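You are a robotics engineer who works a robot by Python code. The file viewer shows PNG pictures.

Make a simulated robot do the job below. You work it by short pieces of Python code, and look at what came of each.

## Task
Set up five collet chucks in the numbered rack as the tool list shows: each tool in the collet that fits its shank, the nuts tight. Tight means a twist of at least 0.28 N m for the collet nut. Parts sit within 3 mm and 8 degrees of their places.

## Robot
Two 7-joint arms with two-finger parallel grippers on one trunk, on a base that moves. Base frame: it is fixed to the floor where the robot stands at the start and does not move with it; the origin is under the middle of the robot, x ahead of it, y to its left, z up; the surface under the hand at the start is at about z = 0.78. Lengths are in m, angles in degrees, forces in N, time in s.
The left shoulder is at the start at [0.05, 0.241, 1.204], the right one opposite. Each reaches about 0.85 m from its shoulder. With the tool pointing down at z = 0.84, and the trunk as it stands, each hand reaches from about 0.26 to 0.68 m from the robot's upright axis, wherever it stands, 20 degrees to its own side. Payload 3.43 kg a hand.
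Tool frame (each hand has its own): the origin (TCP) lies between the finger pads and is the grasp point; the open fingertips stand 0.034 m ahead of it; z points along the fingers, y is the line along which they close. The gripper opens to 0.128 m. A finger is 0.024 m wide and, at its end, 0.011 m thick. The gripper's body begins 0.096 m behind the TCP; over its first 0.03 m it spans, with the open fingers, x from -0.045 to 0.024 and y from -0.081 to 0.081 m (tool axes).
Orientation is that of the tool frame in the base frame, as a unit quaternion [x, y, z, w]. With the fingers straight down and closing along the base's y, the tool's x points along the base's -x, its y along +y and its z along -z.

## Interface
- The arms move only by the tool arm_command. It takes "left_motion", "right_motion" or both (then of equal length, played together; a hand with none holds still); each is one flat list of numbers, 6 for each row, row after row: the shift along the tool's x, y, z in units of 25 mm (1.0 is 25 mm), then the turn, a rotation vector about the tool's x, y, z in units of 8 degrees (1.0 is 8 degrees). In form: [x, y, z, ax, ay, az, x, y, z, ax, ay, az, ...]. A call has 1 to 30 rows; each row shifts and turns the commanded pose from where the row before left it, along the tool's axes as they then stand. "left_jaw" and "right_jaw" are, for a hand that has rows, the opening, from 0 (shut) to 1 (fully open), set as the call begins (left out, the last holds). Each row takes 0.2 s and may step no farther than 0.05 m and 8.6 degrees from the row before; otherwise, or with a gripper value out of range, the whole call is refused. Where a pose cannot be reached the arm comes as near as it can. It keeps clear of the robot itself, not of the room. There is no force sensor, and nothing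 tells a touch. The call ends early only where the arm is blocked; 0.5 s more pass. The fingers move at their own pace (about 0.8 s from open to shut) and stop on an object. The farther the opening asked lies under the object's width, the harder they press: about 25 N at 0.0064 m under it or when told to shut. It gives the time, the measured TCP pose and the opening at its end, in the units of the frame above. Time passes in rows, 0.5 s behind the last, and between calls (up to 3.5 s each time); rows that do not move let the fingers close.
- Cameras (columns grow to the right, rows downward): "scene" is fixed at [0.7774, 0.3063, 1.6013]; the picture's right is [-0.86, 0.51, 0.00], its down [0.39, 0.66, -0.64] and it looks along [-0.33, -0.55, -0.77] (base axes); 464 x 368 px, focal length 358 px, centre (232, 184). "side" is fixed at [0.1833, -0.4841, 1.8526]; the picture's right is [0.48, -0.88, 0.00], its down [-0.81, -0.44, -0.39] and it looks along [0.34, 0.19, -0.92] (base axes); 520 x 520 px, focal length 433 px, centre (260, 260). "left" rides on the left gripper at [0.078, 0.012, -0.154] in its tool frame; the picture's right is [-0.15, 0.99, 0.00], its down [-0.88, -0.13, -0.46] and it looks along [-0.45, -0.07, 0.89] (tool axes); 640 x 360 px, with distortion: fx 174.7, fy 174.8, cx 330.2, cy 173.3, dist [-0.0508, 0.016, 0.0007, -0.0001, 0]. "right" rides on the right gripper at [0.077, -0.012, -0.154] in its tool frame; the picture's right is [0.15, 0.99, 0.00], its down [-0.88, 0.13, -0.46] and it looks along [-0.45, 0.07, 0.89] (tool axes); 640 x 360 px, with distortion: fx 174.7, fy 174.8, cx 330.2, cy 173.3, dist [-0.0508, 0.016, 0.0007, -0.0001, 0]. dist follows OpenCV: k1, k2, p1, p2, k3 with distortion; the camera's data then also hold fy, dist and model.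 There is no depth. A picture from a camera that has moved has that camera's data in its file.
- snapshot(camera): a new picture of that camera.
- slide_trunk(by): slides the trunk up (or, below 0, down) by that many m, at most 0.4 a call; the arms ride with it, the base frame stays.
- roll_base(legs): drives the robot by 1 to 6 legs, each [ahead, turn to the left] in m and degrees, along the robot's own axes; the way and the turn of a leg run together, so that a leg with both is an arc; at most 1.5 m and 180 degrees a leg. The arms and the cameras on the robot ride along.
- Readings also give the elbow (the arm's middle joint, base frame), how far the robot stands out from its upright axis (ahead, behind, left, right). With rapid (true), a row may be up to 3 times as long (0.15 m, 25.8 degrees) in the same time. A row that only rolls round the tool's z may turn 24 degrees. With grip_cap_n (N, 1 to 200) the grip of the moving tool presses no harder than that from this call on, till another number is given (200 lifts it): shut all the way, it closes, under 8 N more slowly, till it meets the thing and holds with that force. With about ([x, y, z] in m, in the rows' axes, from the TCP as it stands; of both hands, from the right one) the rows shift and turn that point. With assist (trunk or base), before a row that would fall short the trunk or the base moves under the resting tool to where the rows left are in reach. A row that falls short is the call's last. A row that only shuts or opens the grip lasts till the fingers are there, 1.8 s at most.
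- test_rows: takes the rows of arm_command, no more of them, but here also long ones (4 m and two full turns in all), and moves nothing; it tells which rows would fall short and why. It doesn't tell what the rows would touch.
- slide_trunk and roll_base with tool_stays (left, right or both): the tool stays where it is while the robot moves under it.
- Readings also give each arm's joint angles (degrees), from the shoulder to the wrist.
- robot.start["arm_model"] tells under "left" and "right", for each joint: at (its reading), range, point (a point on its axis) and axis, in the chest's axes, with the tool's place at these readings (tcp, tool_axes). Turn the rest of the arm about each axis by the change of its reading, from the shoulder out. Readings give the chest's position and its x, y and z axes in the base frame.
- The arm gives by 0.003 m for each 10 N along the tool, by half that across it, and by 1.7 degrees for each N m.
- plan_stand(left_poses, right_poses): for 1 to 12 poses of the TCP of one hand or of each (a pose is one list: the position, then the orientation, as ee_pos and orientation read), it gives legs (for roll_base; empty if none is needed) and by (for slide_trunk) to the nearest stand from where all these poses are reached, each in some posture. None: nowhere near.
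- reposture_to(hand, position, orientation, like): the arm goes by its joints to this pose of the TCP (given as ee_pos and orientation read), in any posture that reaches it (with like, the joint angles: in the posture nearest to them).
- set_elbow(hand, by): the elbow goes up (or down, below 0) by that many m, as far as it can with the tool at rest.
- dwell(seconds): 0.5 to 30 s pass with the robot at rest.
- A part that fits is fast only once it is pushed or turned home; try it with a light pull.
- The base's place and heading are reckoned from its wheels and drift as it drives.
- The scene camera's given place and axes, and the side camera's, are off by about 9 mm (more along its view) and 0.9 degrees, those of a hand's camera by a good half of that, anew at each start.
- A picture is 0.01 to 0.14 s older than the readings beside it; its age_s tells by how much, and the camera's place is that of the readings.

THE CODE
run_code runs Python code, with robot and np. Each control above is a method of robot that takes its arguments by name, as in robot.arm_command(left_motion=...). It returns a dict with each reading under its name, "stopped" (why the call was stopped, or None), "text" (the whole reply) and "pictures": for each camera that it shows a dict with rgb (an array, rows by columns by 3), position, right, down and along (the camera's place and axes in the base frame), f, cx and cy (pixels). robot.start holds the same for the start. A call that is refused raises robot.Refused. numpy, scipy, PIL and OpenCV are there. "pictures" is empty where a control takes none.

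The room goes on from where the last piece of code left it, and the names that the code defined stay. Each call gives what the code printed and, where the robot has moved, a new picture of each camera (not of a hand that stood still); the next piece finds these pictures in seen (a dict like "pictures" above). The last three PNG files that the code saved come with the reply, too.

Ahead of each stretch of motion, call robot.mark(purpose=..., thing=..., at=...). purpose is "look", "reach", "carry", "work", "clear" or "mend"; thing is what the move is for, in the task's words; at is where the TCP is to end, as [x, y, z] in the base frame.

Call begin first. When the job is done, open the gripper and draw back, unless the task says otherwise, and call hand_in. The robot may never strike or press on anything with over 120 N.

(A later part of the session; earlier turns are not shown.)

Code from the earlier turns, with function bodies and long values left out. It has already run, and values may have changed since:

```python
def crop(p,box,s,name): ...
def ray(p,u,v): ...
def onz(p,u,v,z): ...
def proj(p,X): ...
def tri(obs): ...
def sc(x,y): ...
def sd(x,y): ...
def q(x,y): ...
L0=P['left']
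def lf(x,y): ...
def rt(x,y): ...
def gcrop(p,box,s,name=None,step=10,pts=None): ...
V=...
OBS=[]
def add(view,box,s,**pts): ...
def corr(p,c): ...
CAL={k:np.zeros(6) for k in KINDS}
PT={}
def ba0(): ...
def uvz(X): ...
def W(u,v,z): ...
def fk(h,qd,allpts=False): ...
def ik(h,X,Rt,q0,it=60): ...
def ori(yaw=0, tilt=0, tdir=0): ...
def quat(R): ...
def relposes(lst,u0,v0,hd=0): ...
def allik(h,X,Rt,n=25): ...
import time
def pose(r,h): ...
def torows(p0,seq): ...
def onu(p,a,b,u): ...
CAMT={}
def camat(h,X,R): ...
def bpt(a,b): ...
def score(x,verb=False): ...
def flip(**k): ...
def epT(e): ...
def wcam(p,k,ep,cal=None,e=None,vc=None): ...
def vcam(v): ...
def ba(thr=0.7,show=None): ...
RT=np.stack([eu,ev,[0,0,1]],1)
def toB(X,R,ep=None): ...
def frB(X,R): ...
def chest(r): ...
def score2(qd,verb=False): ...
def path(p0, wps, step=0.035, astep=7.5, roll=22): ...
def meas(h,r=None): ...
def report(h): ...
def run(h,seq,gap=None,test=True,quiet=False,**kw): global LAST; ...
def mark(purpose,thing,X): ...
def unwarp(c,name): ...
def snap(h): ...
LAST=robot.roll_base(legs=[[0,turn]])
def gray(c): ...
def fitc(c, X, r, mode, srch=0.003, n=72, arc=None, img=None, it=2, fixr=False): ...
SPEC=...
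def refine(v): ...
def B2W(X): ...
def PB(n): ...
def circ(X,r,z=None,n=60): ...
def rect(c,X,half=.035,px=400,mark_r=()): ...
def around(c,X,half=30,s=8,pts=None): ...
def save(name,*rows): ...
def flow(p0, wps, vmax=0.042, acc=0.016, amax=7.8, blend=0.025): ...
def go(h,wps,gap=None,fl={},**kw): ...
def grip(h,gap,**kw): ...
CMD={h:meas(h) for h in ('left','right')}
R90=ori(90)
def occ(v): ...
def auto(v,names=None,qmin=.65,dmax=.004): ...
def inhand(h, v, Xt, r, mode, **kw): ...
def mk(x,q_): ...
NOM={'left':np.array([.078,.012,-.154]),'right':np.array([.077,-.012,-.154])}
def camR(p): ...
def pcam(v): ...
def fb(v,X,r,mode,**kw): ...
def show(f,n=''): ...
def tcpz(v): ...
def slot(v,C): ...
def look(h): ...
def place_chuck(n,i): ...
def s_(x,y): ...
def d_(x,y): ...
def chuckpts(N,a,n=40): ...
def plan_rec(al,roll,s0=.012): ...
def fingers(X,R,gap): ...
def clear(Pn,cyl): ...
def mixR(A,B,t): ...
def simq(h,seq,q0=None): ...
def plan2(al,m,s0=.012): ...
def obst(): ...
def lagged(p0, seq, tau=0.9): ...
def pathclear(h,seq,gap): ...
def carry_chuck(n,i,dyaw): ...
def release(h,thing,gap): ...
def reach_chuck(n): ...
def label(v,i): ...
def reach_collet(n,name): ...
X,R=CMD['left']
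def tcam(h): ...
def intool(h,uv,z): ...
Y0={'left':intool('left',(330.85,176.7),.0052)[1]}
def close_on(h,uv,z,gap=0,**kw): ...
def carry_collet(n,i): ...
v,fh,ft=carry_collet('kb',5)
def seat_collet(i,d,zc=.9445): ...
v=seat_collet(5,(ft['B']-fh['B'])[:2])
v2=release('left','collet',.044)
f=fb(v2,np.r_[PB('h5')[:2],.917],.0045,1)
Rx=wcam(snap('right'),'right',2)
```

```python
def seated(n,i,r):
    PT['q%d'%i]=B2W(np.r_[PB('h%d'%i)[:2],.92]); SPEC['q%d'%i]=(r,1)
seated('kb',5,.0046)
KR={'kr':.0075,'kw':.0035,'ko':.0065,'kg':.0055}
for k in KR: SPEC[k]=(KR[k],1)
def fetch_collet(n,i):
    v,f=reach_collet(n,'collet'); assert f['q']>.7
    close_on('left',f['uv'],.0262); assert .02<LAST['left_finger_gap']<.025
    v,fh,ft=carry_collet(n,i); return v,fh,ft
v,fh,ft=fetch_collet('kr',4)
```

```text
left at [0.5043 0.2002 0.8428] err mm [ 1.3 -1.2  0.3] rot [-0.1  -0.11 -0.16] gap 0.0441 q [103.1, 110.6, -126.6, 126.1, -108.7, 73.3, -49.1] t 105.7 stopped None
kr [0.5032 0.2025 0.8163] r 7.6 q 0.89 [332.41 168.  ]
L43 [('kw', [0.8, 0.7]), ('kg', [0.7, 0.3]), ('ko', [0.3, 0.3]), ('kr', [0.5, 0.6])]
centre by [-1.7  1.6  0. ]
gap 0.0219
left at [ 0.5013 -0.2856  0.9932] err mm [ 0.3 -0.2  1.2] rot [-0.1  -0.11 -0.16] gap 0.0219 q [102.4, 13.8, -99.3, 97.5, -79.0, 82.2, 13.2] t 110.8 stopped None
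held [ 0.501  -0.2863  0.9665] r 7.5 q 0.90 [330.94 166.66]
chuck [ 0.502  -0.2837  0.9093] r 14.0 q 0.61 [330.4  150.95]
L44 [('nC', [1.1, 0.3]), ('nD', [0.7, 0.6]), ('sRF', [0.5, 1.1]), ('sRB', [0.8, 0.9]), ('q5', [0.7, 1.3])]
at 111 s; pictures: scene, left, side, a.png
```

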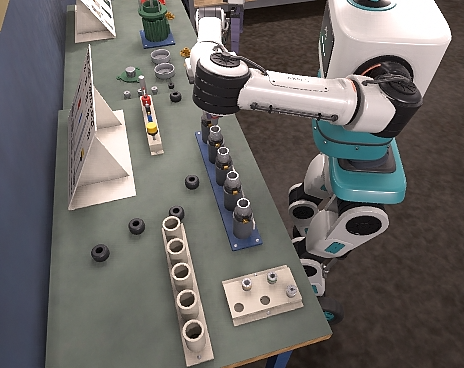

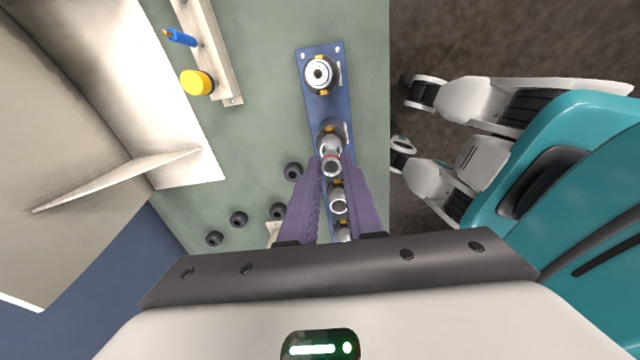

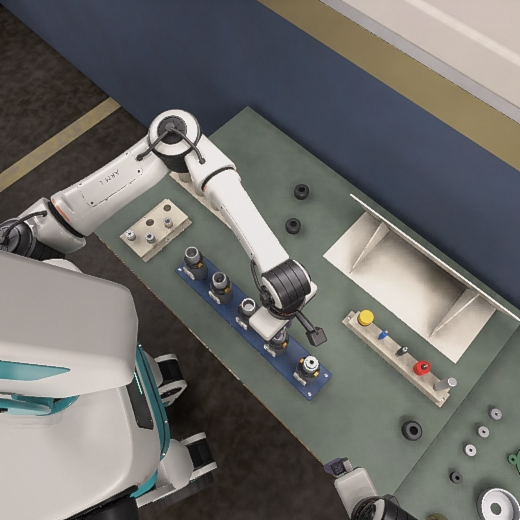

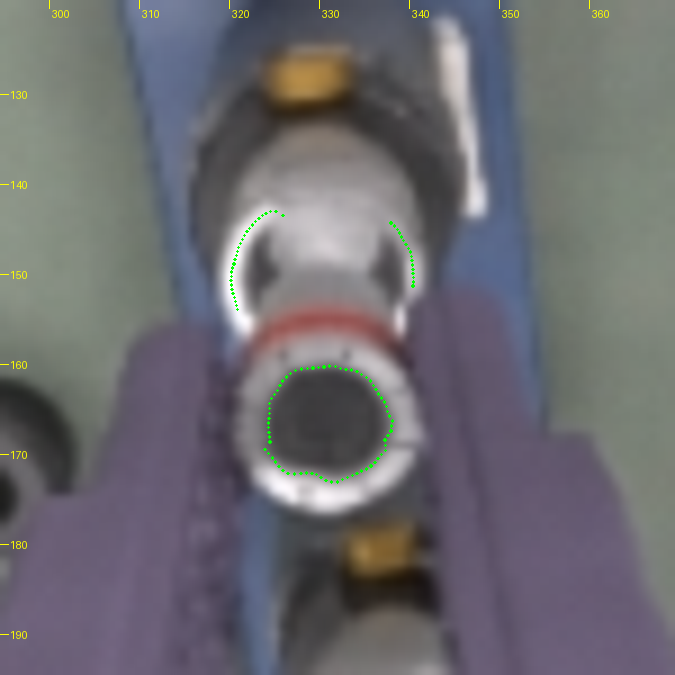

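```python
def viewoff(v,near):
    # where landmarks appear against the map, weighted toward those near the target
    c=pcam(v); ds=[];ws=[]
    for o in OBS:
        if o[0]==v:
            ds.append((onz(c,o[2],o[3],PT[o[1]][2])-PT[o[1]])@RT); ws.append(1/(np.linalg.norm(PB(o[1])[:2]-near[:2])+.03)**2)
    return (np.average(ds,0,ws),len(ds)) if ds else (np.zeros(3),0)
def aim(v,fh,ft,H):
    off,n=viewoff(v,H); a=(H+off)[:2]; b=ft['B'][:2] if ft else a; print('map',a,n,'seen',b)
    if ft and ft['q']>.45 and np.linalg.norm(a-b)<.002: a=(a+b)/2
    d=a-fh['B'][:2]; print('shift',(d*1000).round(1)); assert np.linalg.norm(d)<.0045; return d
def finish_collet(n,i,v,fh,ft):
    seat_collet(i,aim(v,fh,ft,PB('h%d'%i))); SPEC.pop('h%d'%i); seated(n,i,KR[n]); v2=release('left','collet',.044)
    show(fb(v2,PB('q%d'%i),KR[n],1),'after'); save('b.png',[around(pcam(v2),PB('q%d'%i),30,8)])
def reach_collet(n,name):
    C=PB(n); Xg=np.r_[C[:2]+[-.001,.001],.8425]; X0,R0_=CMD['left']
    mark('reach',name,Xg)
    seq=flow(CMD['left'],[(np.r_[X0[:2],.995],R0_,.028),(np.r_[Xg[:2]+(X0[:2]-Xg[:2])*min(.5,.1/np.linalg.norm(X0[:2]-Xg[:2])),.99],R90),(np.r_[Xg[:2],.92],R90),(Xg+[0,0,.02],R90,.028),(Xg,R90,.012)])
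    run('left',seq)
    v=look('left'); f=fb(v,C,*SPEC[n]); show(f,n); auto(v); return v,f
def carry_collet(n,i):
    sp=SPEC.pop(n); Xg=CMD['left'][0]; H=PB('h%d'%i); Xe=np.r_[H[:2]+[0,.001],.945]
    mark('carry','collet',Xe)
    far=np.linalg.norm(H[:2]-Xg[:2])
    go('left',[(Xg+[0,0,.07],R90,.025),(np.r_[Xg[:2]+(H[:2]-Xg[:2])*.07/far,1.02],R90),(Xe+[0,0,.072],R90),(Xe+[0,0,.047],R90,.018)],fl=dict(blend=.025))
    v=look('left'); Xm=meas('left')[0]
    fh=fb(v,np.r_[Xm[:2],tcpz(v)-.0262],*sp); show(fh,'held')
    ft=fb(v,H,.014,0,arc=(170,370),fixr=True); show(ft,'chuck')
    auto(v,[k for k in SPEC if k!='h%d'%i])
    gcrop(pcam(v),(295,120,370,195),9,'a.png',pts=np.vstack([fh['pts'],ft['pts']])); return v,fh,ft
finish_collet('kr',4,v,fh,ft)
v,fh,ft=fetch_collet('kw',3)
```

```text
map [ 0.5017 -0.2839] 5 seen [ 0.502  -0.2837]
shift [0.9 2.5]
left at [ 0.5013 -0.284   0.9474] err mm [-0.6 -1.1  2.9] rot [-0.31  0.19 -0.32] gap 0.0219 q [98.0, 13.9, -102.6, 97.8, -83.5, 78.2, 13.6] t 112.1 stopped None
0.9476533126721758
L46 [('sRF', [-0.4, -0.3]), ('sRB', [-0.5, -0.3]), ('h3', [-0.0, -0.5]), ('q5', [-0.4, -0.1]), ('q4', [0.2, -0.3])]
after [ 0.5012 -0.2852  0.92  ] r 7.5 q 0.89 [332.11 165.8 ]
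Traceback (most recent call last):
  File "code58", line 33, in <module>
    v,fh,ft=fetch_collet('kw',3)
            ~~~~~~~~~~~~^^^^^^^^
  File "code57", line 8, in fetch_collet
    v,f=reach_collet(n,'collet'); assert f['q']>.7
        ~~~~~~~~~~~~^^^^^^^^^^^^
  File "code58", line 20, in reach_collet
    run('left',seq)
    ~~~^^^^^^^^^^^^
  File "code19", line 12, in run
    if 'every row is in reach' not in t['text']: raise RuntimeError(t['text'])
                                                 ^^^^^^^^^^^^^^^^^^^^^^^^^^^^^
RuntimeError: left hand would fall short: row 10, 11, 12, 13, 14, 15 (row 10: joint 4 at its end (1 is at the shoulder); short by 0.031 m and 0.0 degrees; another posture of the arm reaches the last pose; with assist the robot looks for a place from which the rows are in reach)
at 113 s; pictures: scene, left, side, b.png
```

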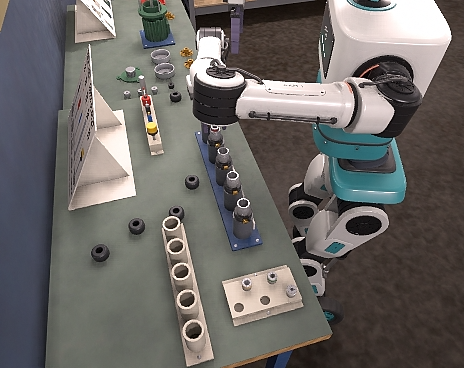

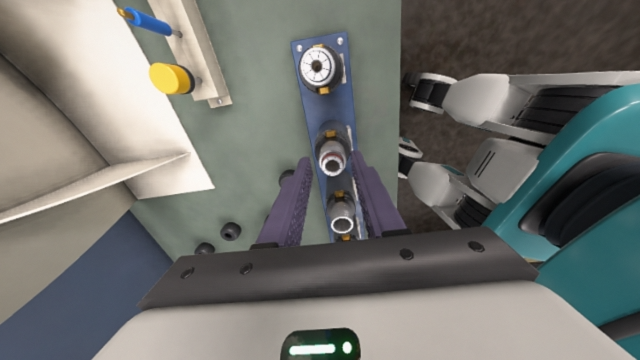

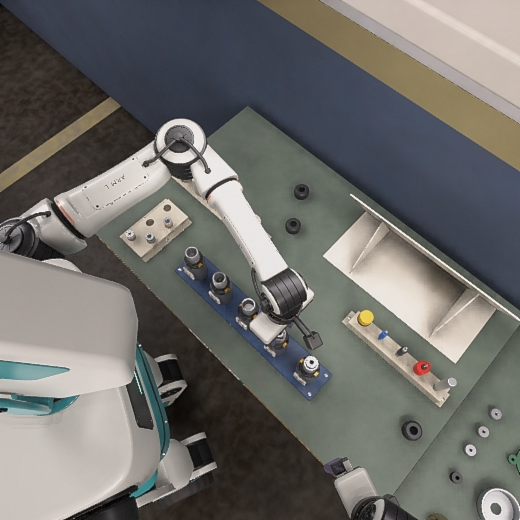

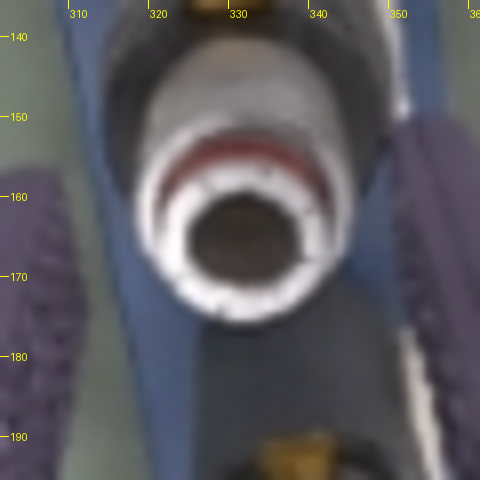

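```python
def reach_collet(n,name):
    C=PB(n); Xg=np.r_[C[:2]+[-.001,.001],.8425]; X0,R0_=CMD['left']
    mark('reach',name,Xg)
    seq=flow(CMD['left'],[(np.r_[X0[:2],.995],R0_,.028),(np.r_[max(.51,C[0]),.07,.985],R90),(np.r_[Xg[:2]+[0,0],.905],R90),(Xg+[0,0,.02],R90,.028),(Xg,R90,.012)])
    run('left',seq)
    v=look('left'); f=fb(v,C,*SPEC[n]); show(f,n); auto(v); return v,f
def carry_collet(n,i):
    sp=SPEC.pop(n); Xg=CMD['left'][0]; H=PB('h%d'%i); Xe=np.r_[H[:2]+[0,.001],.945]
    mark('carry','collet',Xe)
    go('left',[(Xg+[0,0,.075],R90,.025),(np.r_[max(.512,Xg[0]-.01),.10,1.018],R90),(Xe+[0,0,.072],R90),(Xe+[0,0,.047],R90,.018)],fl=dict(blend=.025))
    v=look('left'); Xm=meas('left')[0]
    fh=fb(v,np.r_[Xm[:2],tcpz(v)-.0262],*sp); show(fh,'held')
    ft=fb(v,H,.014,0,arc=(170,370),fixr=True); show(ft,'chuck')
    auto(v,[k for k in SPEC if k!='h%d'%i])
    gcrop(pcam(v),(295,120,370,195),9,'a.png',pts=np.vstack([fh['pts'],ft['pts']])); return v,fh,ft
v,fh,ft=fetch_collet('kw',3)
```

```text
left at [0.4387 0.2016 0.8424] err mm [ 1.  -1.1 -0.1] rot [-0.1  -0.11 -0.32] gap 0.0439 q [99.2, 123.3, -126.6, 136.6, -115.2, 74.3, -50.4] t 116.9 stopped None
kw [0.4389 0.2026 0.816 ] r 3.9 q 0.88 [331.21 166.93]
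L47 [('kw', [0.2, 0.9]), ('kg', [0.4, 0.9]), ('ko', [-1.0, 0.8])]
centre by [-0.5  0.4  0. ]
gap 0.022
left at [ 0.5024 -0.191   0.9934] err mm [ 1.6 -1.7  1.4] rot [-0.1  -0.11 -0.16] gap 0.022 q [102.4, 31.4, -99.0, 115.4, -81.7, 83.2, 13.8] t 121.8 stopped None
held [ 0.5024 -0.1923  0.9668] r 3.3 q 0.93 [330.81 166.36]
chuck [ 0.5015 -0.1896  0.91  ] r 14.0 q 0.74 [331.68 150.74]
L48 [('nC', [0.5, 0.2]), ('nD', [0.5, 0.4]), ('q4', [1.0, 1.1])]
at 122 s; pictures: scene, left, side, a.png
```

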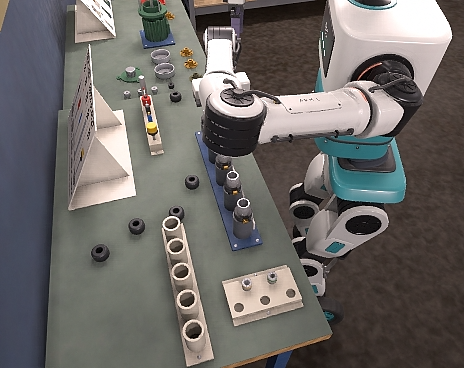

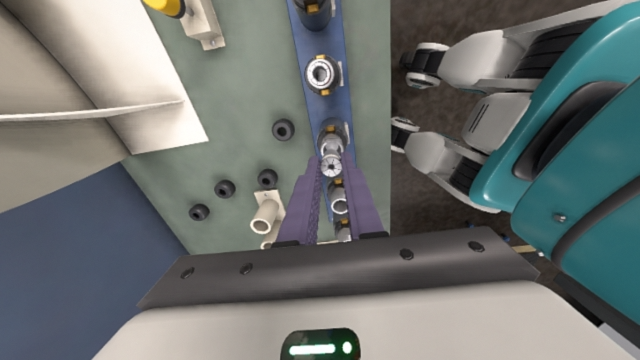

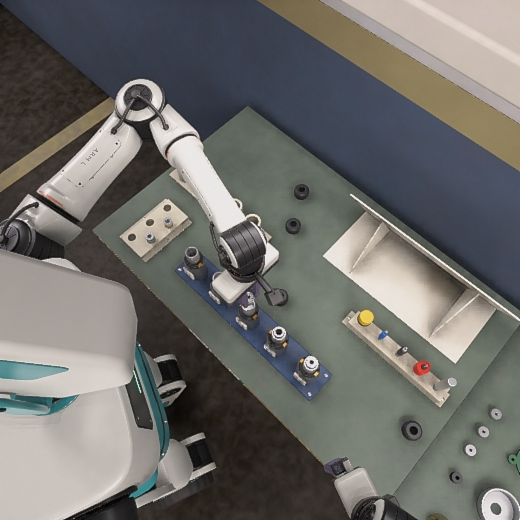

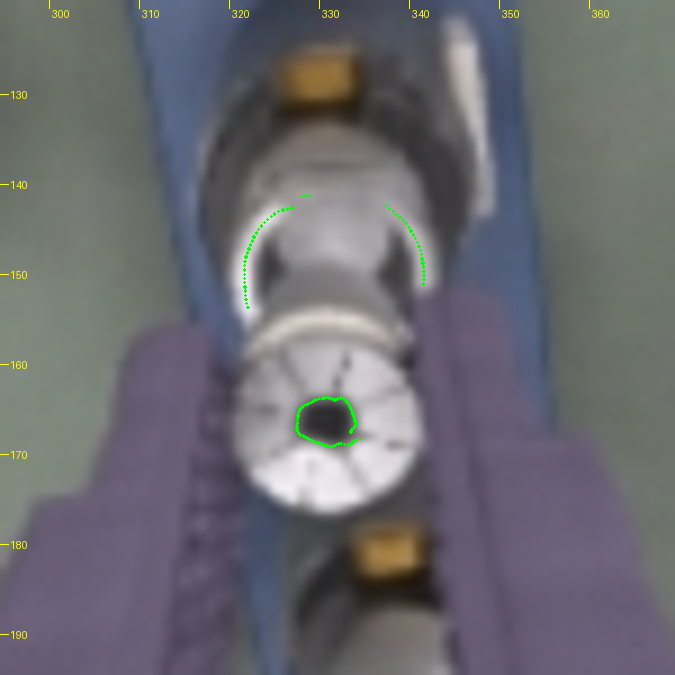

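```python
finish_collet('kw',3,v,fh,ft)
v,fh,ft=fetch_collet('ko',2)
```

```text
map [ 0.5015 -0.1897] 3 seen [ 0.5015 -0.1896]
shift [-0.9  2.7]
left at [ 0.5016 -0.1884  0.9467] err mm [ 1.6 -1.7  2.2] rot [-0.35 -0.06 -0.32] gap 0.022 q [97.6, 31.6, -102.6, 116.2, -88.3, 79.2, 14.9] t 123.1 stopped None
0.9469033126721759
L50 [('nB', [0.9, -0.1]), ('nC', [0.3, -0.3]), ('nD', [0.4, -0.2]), ('h2', [0.2, 0.3]), ('q4', [0.8, 0.8]), ('q3', [0.2, 1.0])]
after [ 0.501  -0.1894  0.92  ] r 3.4 q 0.82 [330.92 165.65]
left at [0.5363 0.1585 0.8438] err mm [ 2.5 -0.8  1.3] rot [-0.19 -0.04 -0.16] gap 0.0441 q [89.4, 97.0, -115.3, 123.7, -104.9, 68.3, -39.4] t 127.3 stopped None
ko [0.5356 0.1588 0.8161] r 6.6 q 0.88 [331.79 166.68]
L51 [('kg', [0.8, 0.4]), ('ko', [0.8, 0.6]), ('sLF', [1.4, 0.6]), ('sLB', [0.6, 0.7])]
centre by [-1.2  0.3  0. ]
gap 0.0219
left at [ 0.5013 -0.0956  0.9918] err mm [ 1.4 -1.3 -0.2] rot [-0.03 -0.01 -0.16] gap 0.0219 q [103.9, 50.7, -99.9, 129.1, -82.7, 85.3, 8.5] t 131.3 stopped None
held [ 0.5001 -0.0954  0.9658] r 6.3 q 0.97 [331.   166.21]
chuck [ 0.4991 -0.0945  0.9097] r 14.0 q 0.90 [331.65 149.46]
L52 [('nB', [-0.8, 0.8]), ('nC', [-1.0, 0.7]), ('nD', [-0.9, 1.0]), ('q3', [-0.8, 2.1])]
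at 131 s; pictures: scene, left, side, b.png, a.png
```

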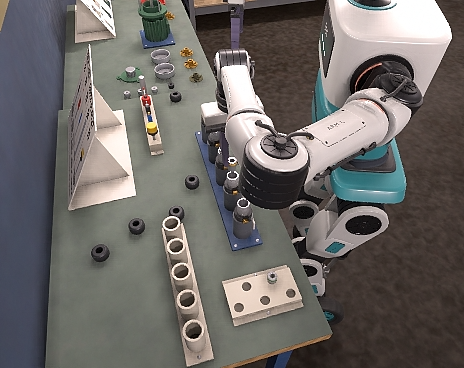

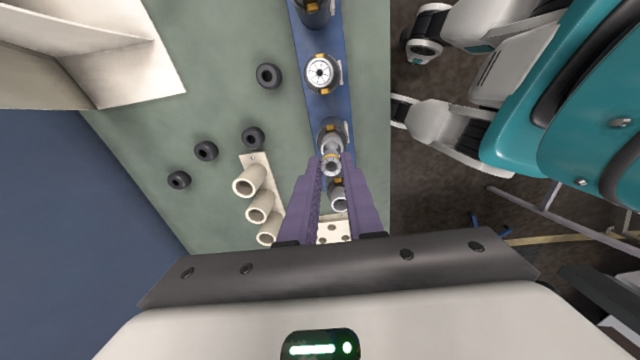

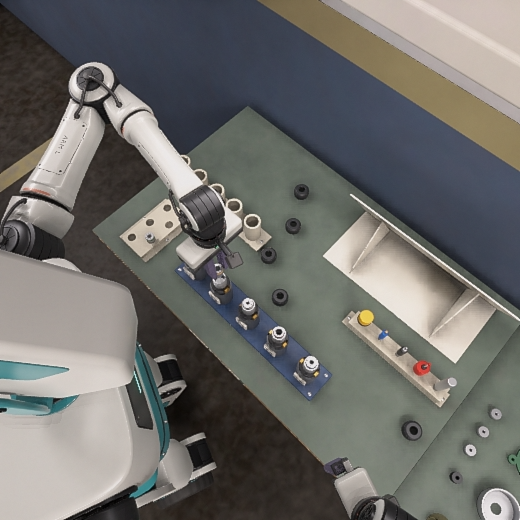

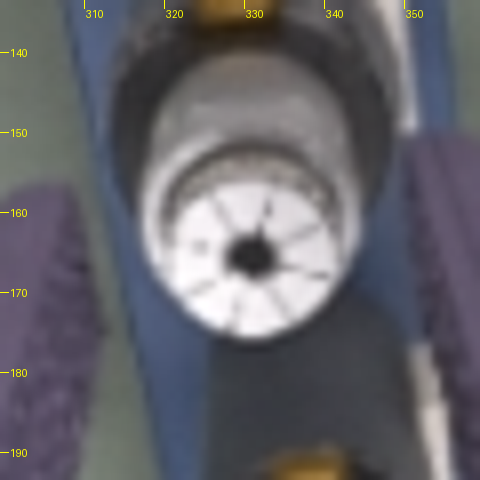

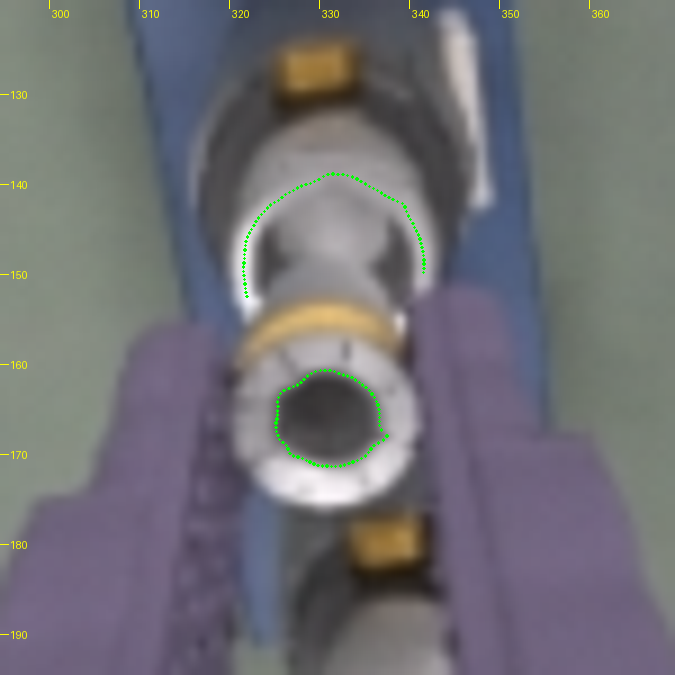

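```python
finish_collet('ko',2,v,fh,ft)
v,fh,ft=fetch_collet('kg',1)
```

```text
map [ 0.499  -0.0938] 4 seen [ 0.4991 -0.0945]
shift [-1.1  1.2]
left at [ 0.5001 -0.0944  0.9489] err mm [ 1.3 -1.3  4.4] rot [-0.03 -0.01 -0.16] gap 0.0219 q [98.0, 50.5, -103.5, 129.3, -90.7, 81.2, 9.4] t 132.5 stopped None
0.9477033126721759
L54 [('nB', [-0.2, 0.9]), ('nC', [-0.2, 1.2]), ('nD', [-0.2, 1.2]), ('h1', [0.2, 0.5]), ('q3', [-0.0, 2.5]), ('q2', [0.0, 1.6])]
after [ 0.4999 -0.0936  0.92  ] r 6.3 q 0.99 [330.94 166.8 ]
left at [0.4735 0.159  0.8442] err mm [ 3.8 -0.   1.7] rot [-0.03 -0.01 -0.16] gap 0.044 q [92.6, 106.4, -122.9, 135.1, -113.2, 69.6, -35.6] t 136.3 stopped None
kg [0.4716 0.1589 0.8158] r 5.8 q 0.86 [331.83 166.38]
L55 [('kg', [0.9, 1.0]), ('sLF', [1.0, 0.3])]
centre by [-1.3 -0.   0. ]
gap 0.0219
left at [ 0.5013 -0.0005  0.9939] err mm [ 2.9 -1.8  1.9] rot [-0.03 -0.01 -0.  ] gap 0.0219 q [104.0, 72.6, -99.1, 137.4, -84.2, 89.8, -4.4] t 140.1 stopped None
held [ 0.5    -0.0017  0.9667] r 5.1 q 0.99 [330.99 166.81]
chuck [ 0.4983 -0.0018  0.91  ] r 14.0 q 0.85 [332.09 149.02]
L56 [('nB', [-1.1, -0.9]), ('nC', [-1.1, -0.8]), ('sLF', [0.1, -0.7]), ('q2', [-0.7, 0.2])]
at 140 s; pictures: scene, left, side, b.png, a.png
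```

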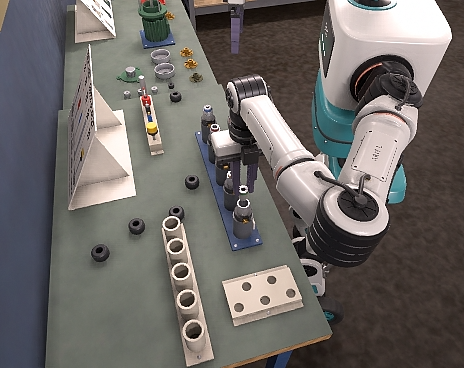

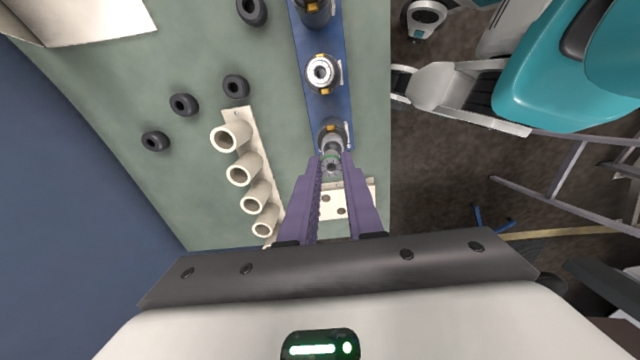

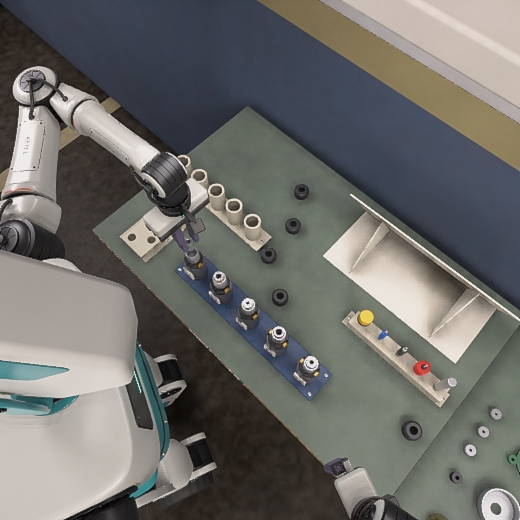

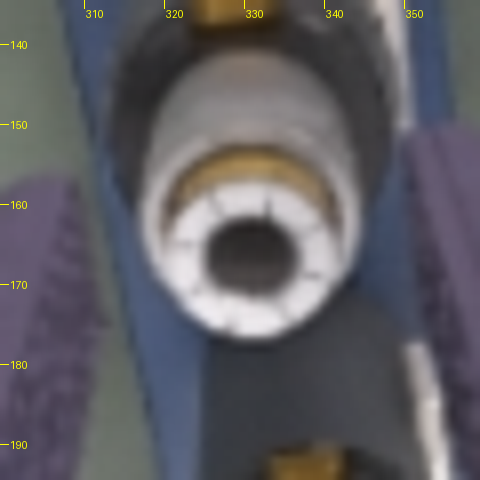

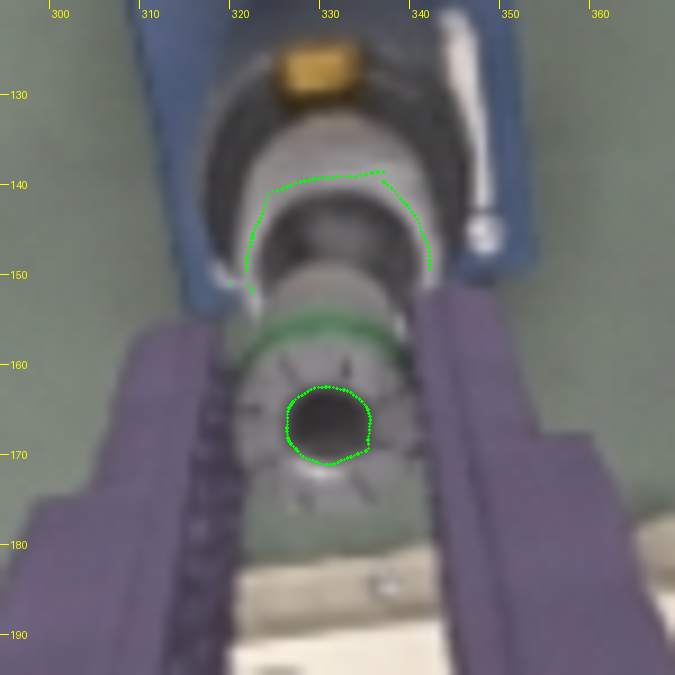

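```python
finish_collet('kg',1,v,fh,ft)
t0=time.time(); ba(show=[]); print(time.time()-t0)
for i in range(1,6): print(i,PB('h%d'%i),PB('q%d'%i),sum(o[1]=='q%d'%i for o in OBS))
NUTP=[(0,.0205),(.002,.0215),(.016,.0215),(.023,.016)]
def nutpts(C,zb): return np.vstack([circ(C,r,zb+z,40) for z,r in NUTP])
save('a.png',[around(vcam('R4'),PB('nC'),20,15,nutpts(PB('nC'),.78)),around(vcam('L38'),PB('nA'),25,12,nutpts(PB('nA'),.78))],[around(vcam('L22'),PB('nD'),20,15,nutpts(PB('nD'),.78)),around(vcam('L34'),PB('nD'),25,12,nutpts(PB('nD'),.78))])
```

```text
map [ 0.4982 -0.0002] 4 seen [ 0.4983 -0.0018]
shift [-1.8  0.7]
left at [0.4994 0.0003 0.9474] err mm [ 2.7 -1.6  2.9] rot [-0.1  -0.11 -0.16] gap 0.0219 q [97.3, 72.9, -102.9, 137.8, -93.1, 84.3, -3.9] t 141.4 stopped None
0.9472533126721758
L58 [('nB', [0.1, -0.5]), ('nC', [-0.0, -0.4]), ('q2', [-0.2, 0.2]), ('q1', [-0.1, -0.3])]
after [ 0.4983 -0.      0.92  ] r 5.1 q 1.00 [331.22 166.72]
scene [ 4.  -3.3 -7.6] [0.21 0.18 0.19] +- [1.3 1.1 0.9]
side [3.3 1.1 0.7] [ 0.4  -0.31 -0.27] +- [1.6 1.8 0.8]
left [-0.3 -4.8  6.9] [-0.01  0.25 -0.47] +- [0.3 0.4 0.4]
right [-0.6  2.4 -9.4] [ 0.08 -0.02  0.27] +- [0.5 0.7 0.7]
ep 1 [ 7.7 11.   0.2] [-0.09 -0.03  1.22]
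ep 2 [ 6.5  6.2 -0.3] [0.05 0.06 0.73]
2.6382267475128174
1 [ 0.4981 -0.0005  0.9102] [0.4984 0.0003 0.92  ] 1
2 [ 0.4995 -0.0952  0.9096] [ 0.4994 -0.0948  0.9204] 3
3 [ 0.5004 -0.1905  0.91  ] [ 0.5004 -0.1891  0.9192] 3
4 [ 0.5006 -0.2852  0.91  ] [ 0.5013 -0.2844  0.9186] 3
5 [ 0.5017 -0.3799  0.9099] [ 0.5011 -0.3785  0.9318] 2
at 142 s; pictures: scene, left, side, b.png, a.png
```

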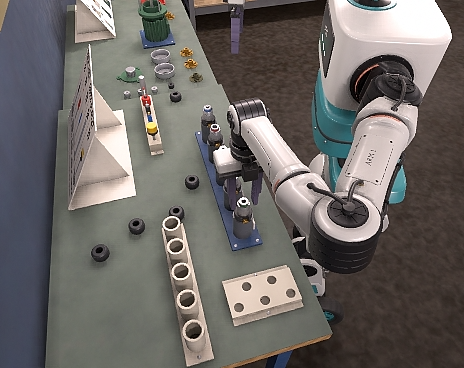

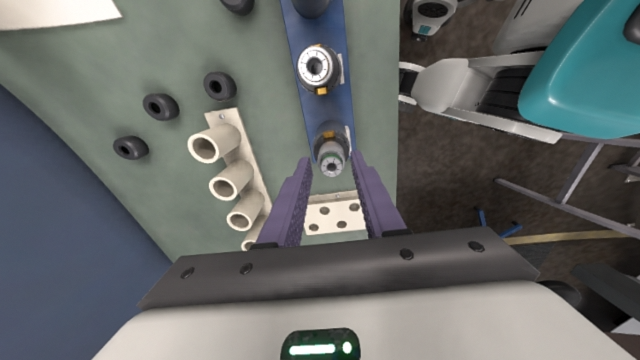

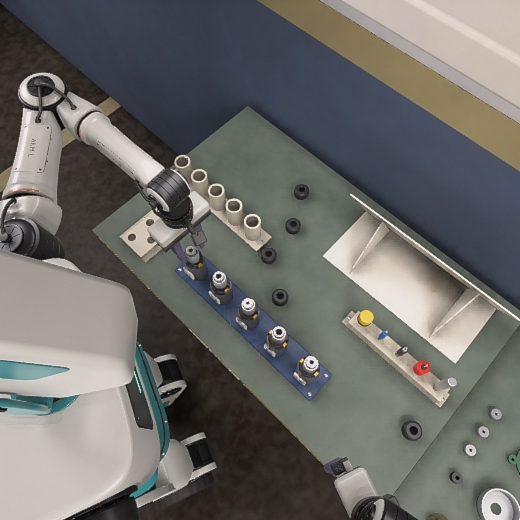

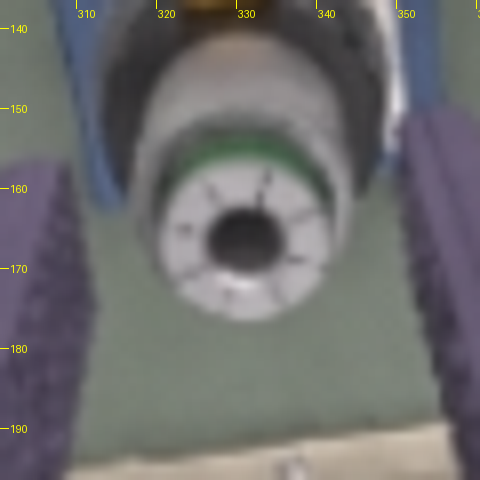

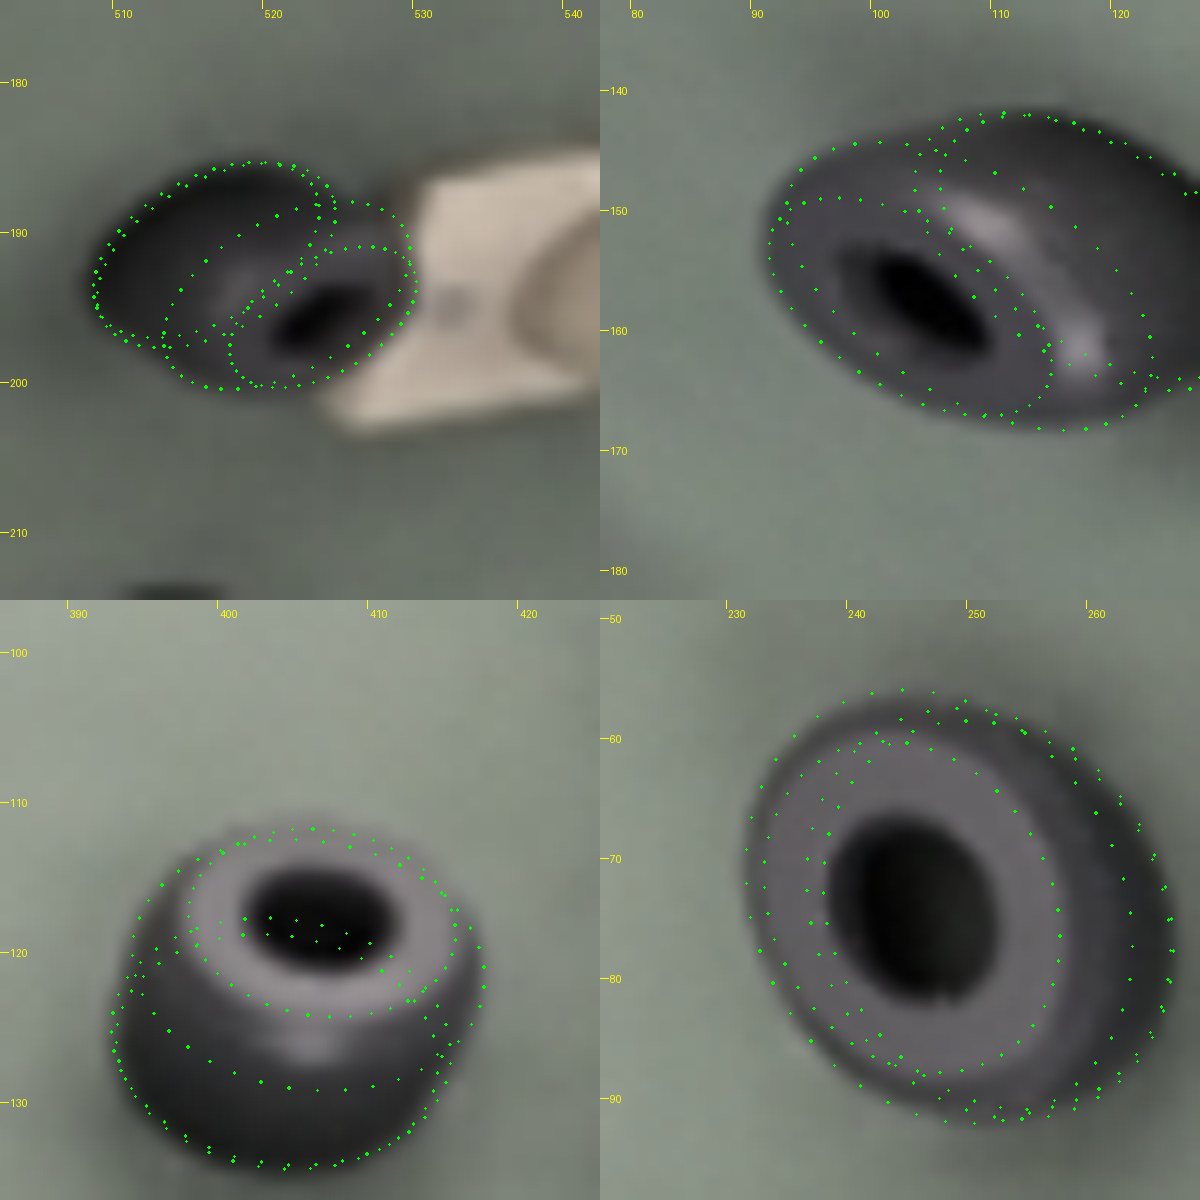

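```python
for vn,k in (('S','scene'),('D','side')):
    c=wcam(seen[k],k,-1)
    for i in range(1,6):
        n='q%d'%i; f=fitc(c,B2W(np.r_[PB('h%d'%i)[:2],.92]),*SPEC[n])
        print(vn,n,None if f is None else (round(f['q'],2),(f['X']@RT-PB('h%d'%i)).round(4)))
        if f and f['q']>.6 and np.linalg.norm((f['X']@RT-PB('h%d'%i))[:2])<.0025: OBS.append((vn,n,*f['uv'],.2))
ba(show=[])
for i in range(1,6): print(i,PB('q%d'%i))
def fingers(X,R,gap):
    p=[[x,s*(gap/2+t),z] for x in (-.012,0,.012) for s in (-1,1) for z in np.linspace(-.096,.034,14) for t in (0,.011 if z>.005 else .022)]
    p+=[[x,y*w,z] for x in (-.045,-.01,.024) for y in np.linspace(-1,1,15) for z,w in ((-.096,.082),(-.126,.105),(-.16,.105))]+[[.078+a,b,-.138] for a in (-.025,0,.025) for b in (-.035,0,.035)]
    return X+np.array(p)@R.T
TOPS={i:[(.013,.921)] for i in range(1,6)}
def obst(skip=()):
    o=[(PB('r%d'%i),.027,.868) for i in range(1,6)]+[(PB('c%d'%i),.022,.861) for i in range(1,6)]
    for i in range(1,6):
        if i not in skip: H=PB('h%d'%i); o+=[(H,.017,.911),(H,.024,.878)]+[(H,r,z) for r,z in TOPS[i]]
    for n in SPEC:
        if n[0]=='n' and n not in skip: o.append((PB(n),.022,.804))
    return o
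def pathclear(h,seq,gap,skip=()): o=obst(skip); return min(clear(fingers(X,R,gap),o) for X,R in lagged(CMD[h],seq)[::3])
for n in ('nD','nC','nB'):
    print(n,[(y,round(clear(fingers(np.r_[PB(n)[:2],.819],ori(y),.062),obst([n])),3)) for y in (-20,0,20,40,60,90)])
```

```text
S q1 (np.float64(0.89), array([0.    , 0.0019, 0.0098]))
S q2 (np.float64(0.47), array([-0.004 ,  0.0018,  0.0104]))
S q3 (np.float64(1.0), array([0.0007, 0.0009, 0.01  ]))
S q4 (np.float64(0.85), array([0.0015, 0.0003, 0.01  ]))
S q5 (np.float64(0.68), array([0.0004, 0.0009, 0.0101]))
D q1 (np.float64(0.82), array([0.0003, 0.0013, 0.0098]))
D q2 (np.float64(0.78), array([-0.0004,  0.0008,  0.0104]))
D q3 (np.float64(0.75), array([-0.0002,  0.0026,  0.01  ]))
D q4 (np.float64(1.0), array([0.0004, 0.0009, 0.01  ]))
D q5 (np.float64(1.0), array([0.0001, 0.0009, 0.0101]))
scene [ 4.2 -3.3 -7.5] [0.21 0.17 0.22] +- [1.2 1.1 0.8]
side [3.7 1.9 0.8] [ 0.44 -0.33 -0.27] +- [1.4 1.5 0.8]
left [-0.3 -4.8  6.9] [-0.01  0.25 -0.47] +- [0.3 0.4 0.4]
right [-0.7  2.3 -9.3] [ 0.08 -0.02  0.28] +- [0.5 0.7 0.7]
ep 1 [ 7.8 10.9  0.1] [-0.08 -0.03  1.21]
ep 2 [ 6.5  6.2 -0.3] [0.04 0.07 0.73]
1 [0.4981 0.0007 0.9191]
2 [ 0.4994 -0.0948  0.9202]
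3 [ 0.5004 -0.1892  0.9195]
4 [ 0.5013 -0.2844  0.9193]
5 [ 0.5018 -0.3795  0.9197]
nD [(-20, np.float64(0.029)), (0, np.float64(0.036)), (20, np.float64(0.036)), (40, np.float64(0.023)), (60, np.float64(0.0)), (90, np.float64(0.001))]
nC [(-20, np.float64(0.004)), (0, np.float64(0.004)), (20, np.float64(0.013)), (40, np.float64(0.03)), (60, np.float64(0.043)), (90, np.float64(0.039))]
nB [(-20, np.float64(0.049)), (0, np.float64(0.06)), (20, np.float64(0.045)), (40, np.float64(0.037)), (60, np.float64(0.038)), (90, np.float64(0.039))]
at 142 s; pictures: none, as the robot has not moved
```

```python
def truetcp(v,near=None):
    h=V[v]['k']; c=pcam(v); t=tcam(h); Rc_=RT.T@np.stack([c['right'],c['down'],c['along']],1); R=Rc_@np.stack([t['right'],t['down'],t['along']],1).T
    X=c['position']@RT-R@t['position']+R@[0,Y0[h],0]; off,n=viewoff(v,X if near is None else near); X=X-off; X[2]=tcpz(v); return X,R
for v in ('L43','L44','L47','L48','L51','L52','L55','L56','L58'): print(v,((truetcp(v)[0]-V[v]['cmd'][0])*1000).round(1),end='; ')
def sync(h,v,k=(.8,.8,.5)):
    e=truetcp(v)[0]-V[v]['cmd'][0]; CMD[h]=(CMD[h][0]+e*k,CMD[h][1]); print('sync',(e*1000).round(1))
sync('left','L58')
def reach_nut(n,yaw,h='left'):
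    C=PB(n); Xg=np.r_[C[:2],.819]; X0,R0_=CMD[h]; Rg=ori(yaw)
    mark('reach','collet nut',Xg)
    seq=flow(CMD[h],[(np.r_[X0[:2],.995],R0_,.028),(np.r_[Xg[:2],.975],mixR(R0_,Rg,.85)),(np.r_[Xg[:2],.9],Rg),(Xg+[0,0,.02],Rg,.028),(Xg,Rg,.012)])
    print('clear',pathclear(h,seq[3:],.062,[n]) )
    run(h,seq,gap=.062)
    v=look(h); f=fb(v,C,*SPEC[n]); show(f,n); auto(v); print(intool(h,f['uv'],tcpz(v)-C[2]),tcpz(v))
    save('b.png',[around(pcam(v),C,45,7)]); return v,f
v,f=reach_nut('nD',20)
```

```text
L43 [ 1.2 -1.   0.1]; L44 [-0.7 -1.3  0.6]; L47 [ 1.6 -1.  -0.6]; L48 [ 1.  -2.7  1. ]; L51 [ 1.9 -1.5  1.1]; L52 [ 1.2 -1.6 -0.1]; L55 [ 2.3 -1.9  1.7]; L56 [ 2.2 -2.1  0.8]; L58 [ 2.2 -1.   0.6]; sync [ 2.2 -1.   0.6]
clear 0.011218944756191248
left at [ 0.5955 -0.2058  0.8208] err mm [-0.1 -0.5  1.8] rot [-0.02 -0.17  0.12] gap 0.0618 q [81.5, 26.3, -105.0, 89.1, -98.0, 71.3, -73.4] t 145.9 stopped None
nD [ 0.597  -0.2051  0.803 ] r 9.2 q 0.93 [331.94 170.83]
L59 [('nD', [1.4, 0.2]), ('sRB', [1.6, 1.3])]
[-0.0009  0.0026  0.0173] 0.8202877930484683
at 146 s; pictures: scene, left, side, b.png
```

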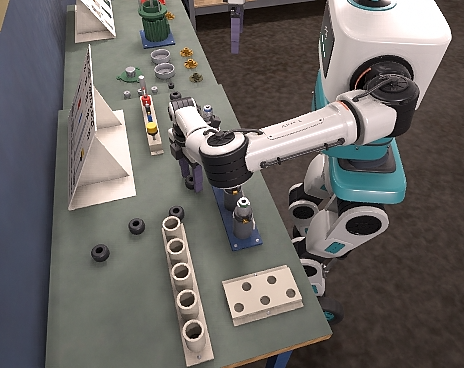

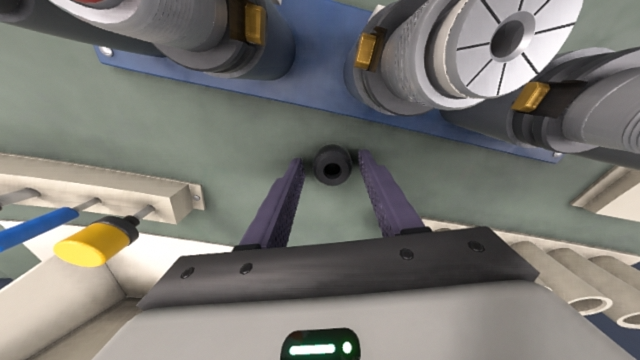

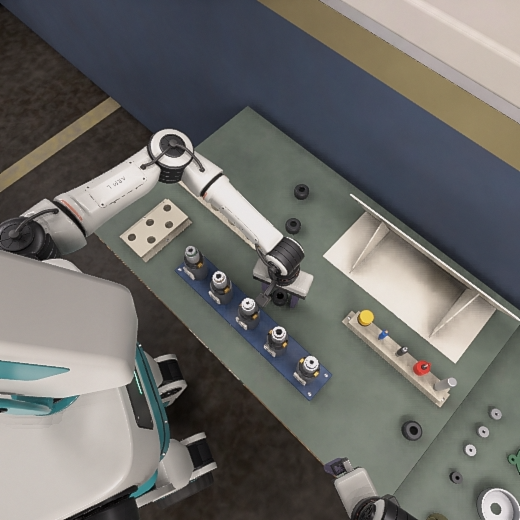

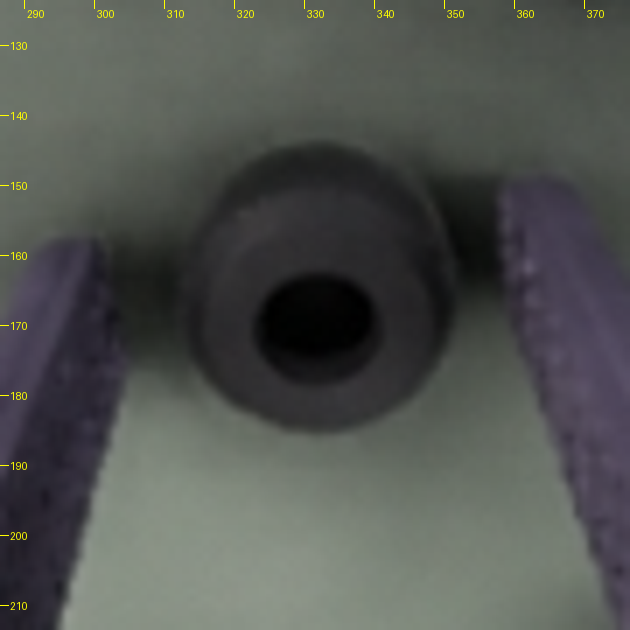

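```python
def carry_nut(n,i,v,f,yaw=105,h='left'):
    zt=tcpz(v)-.803
    close_on(h,f['uv'],zt); assert .038<LAST[h+'_finger_gap']<.045
    sp=SPEC.pop(n); Xg,Rg=CMD[h]; H=(PB('h%d'%i)+PB('q%d'%i))/2; Re=ori(yaw); Xe=np.r_[H[:2],.903+.023+zt]
    mark('carry','collet nut',Xe)
    seq=flow(CMD[h],[(Xg+[0,0,.08],Rg,.028),(np.r_[Xg[:2],1.0],mixR(Rg,Re,.3)),(np.r_[H[:2],1.005],Re),(np.r_[H[:2],.982],Re,.018)],blend=.025)
    print('clear',pathclear(h,seq,.043)); run(h,seq)
    v=look(h); Xm=meas(h)[0]
    fh=fb(v,np.r_[Xm[:2],tcpz(v)-zt],*sp); show(fh,'held'); print(intool(h,fh['uv'],zt))
    auto(v,[k for k in SPEC if k!='q%d'%i]); off,_=viewoff(v,H)
    gcrop(pcam(v),(290,115,375,200),9,'a.png',pts=np.vstack([fh['pts'],proj(pcam(v),circ(H+off,.023,.877)),proj(pcam(v),circ(H+off,.016,.877))]))
    d=aim(v,fh,None,H); return v,d,zt
v,d,zt=carry_nut('nD',4,v,f)
```

```text
centre by [0.2 1.4 0. ]
gap 0.0412
clear 0.028189475741085695
left at [ 0.4996 -0.2848  0.9835] err mm [-1.4  0.   1.5] rot [-0.09 -0.12 -0.19] gap 0.0412 q [99.8, 14.2, -98.4, 98.0, -81.6, 82.7, 28.8] t 151.0 stopped None
held [ 0.4998 -0.2867  0.9656] r 9.7 q 0.72 [330.68 170.41]
[-0.0002  0.0014  0.0173]
L60 [('nA', [0.9, 0.1]), ('nC', [0.4, -0.0]), ('sRF', [-0.1, -0.1]), ('sRB', [0.0, -0.2]), ('q5', [-0.3, -0.6]), ('q3', [-0.3, 0.1])]
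map [ 0.5008 -0.285 ] 6 seen [ 0.5008 -0.285 ]
shift [1.  1.7]
at 151 s; pictures: scene, left, side, a.png
```

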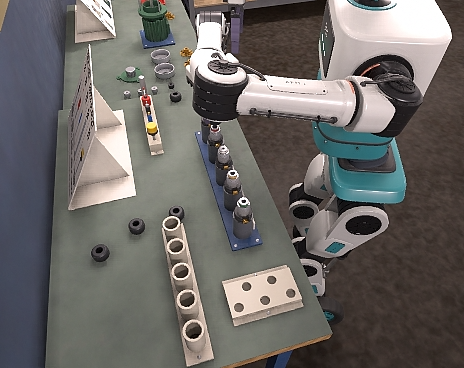

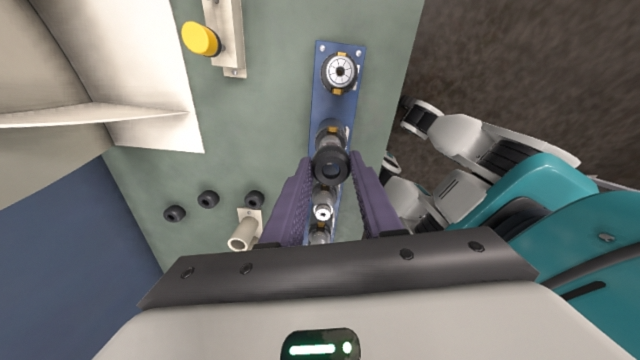

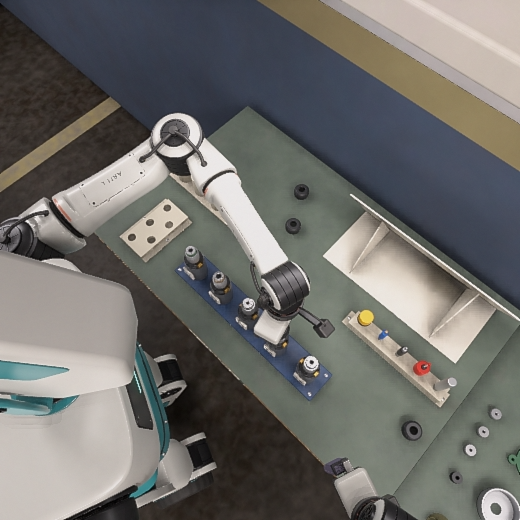

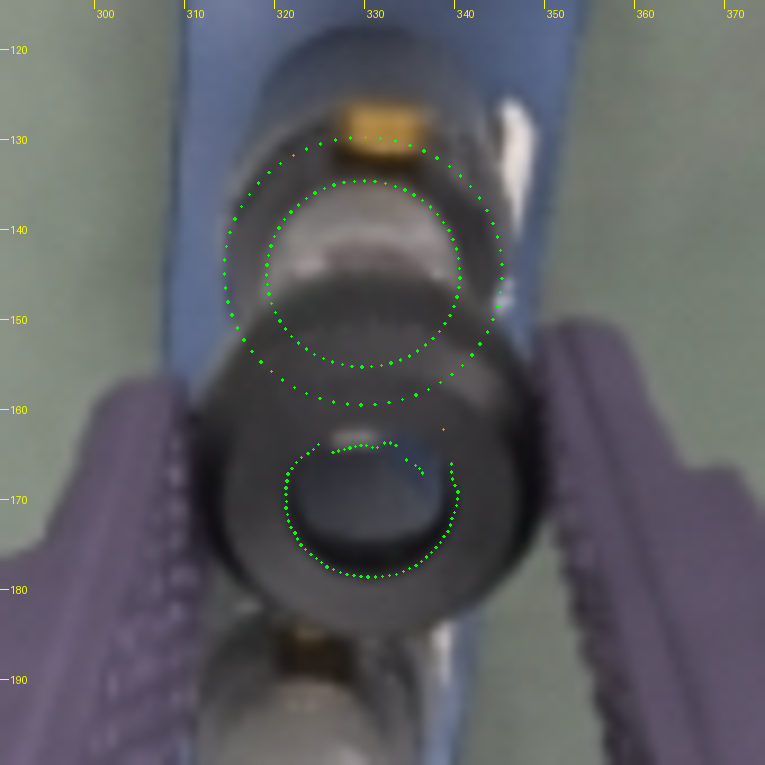

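```python
Re=CMD['left'][1]; Xe=np.r_[CMD['left'][0][:2]+d*[1,.85],.9435]
go('left',[(Xe+[0,0,.024],Re,.012),(Xe+[0,0,.008],Re,.01),(Xe,Re,.004)])
v=look('left'); print(tcpz(v)); auto(v,[k for k in SPEC if k!='q4']); H=PB('h4'); print(truetcp(v,H)[0])
fh=fb(v,np.r_[H[:2],tcpz(v)-zt],.0092,1); show(fh)
Rx=wcam(snap('right'),'right',2)
save('a.png',[around(pcam(v),H,35,9),around(Rx,H,21,15,nutpts(H,.905))])
```

```text
left at [ 0.5013 -0.2843  0.9479] err mm [-0.7 -1.   4.4] rot [-0.09 -0.12 -0.19] gap 0.0411 q [96.4, 14.0, -101.0, 97.8, -85.2, 79.7, 29.0] t 152.3 stopped None
0.9476377930484684
L61 [('nB', [1.4, 0.4]), ('nC', [1.2, -0.4]), ('sRF', [0.6, -0.5]), ('sRB', [1.2, -0.3]), ('q5', [0.9, -0.5]), ('q3', [0.9, 0.7])]
[ 0.5009 -0.285   0.9476]
 [ 0.5019 -0.2856  0.9304] r 9.6 q 0.78 [330.63 170.34]
at 152 s; pictures: scene, left, side, a.png
```

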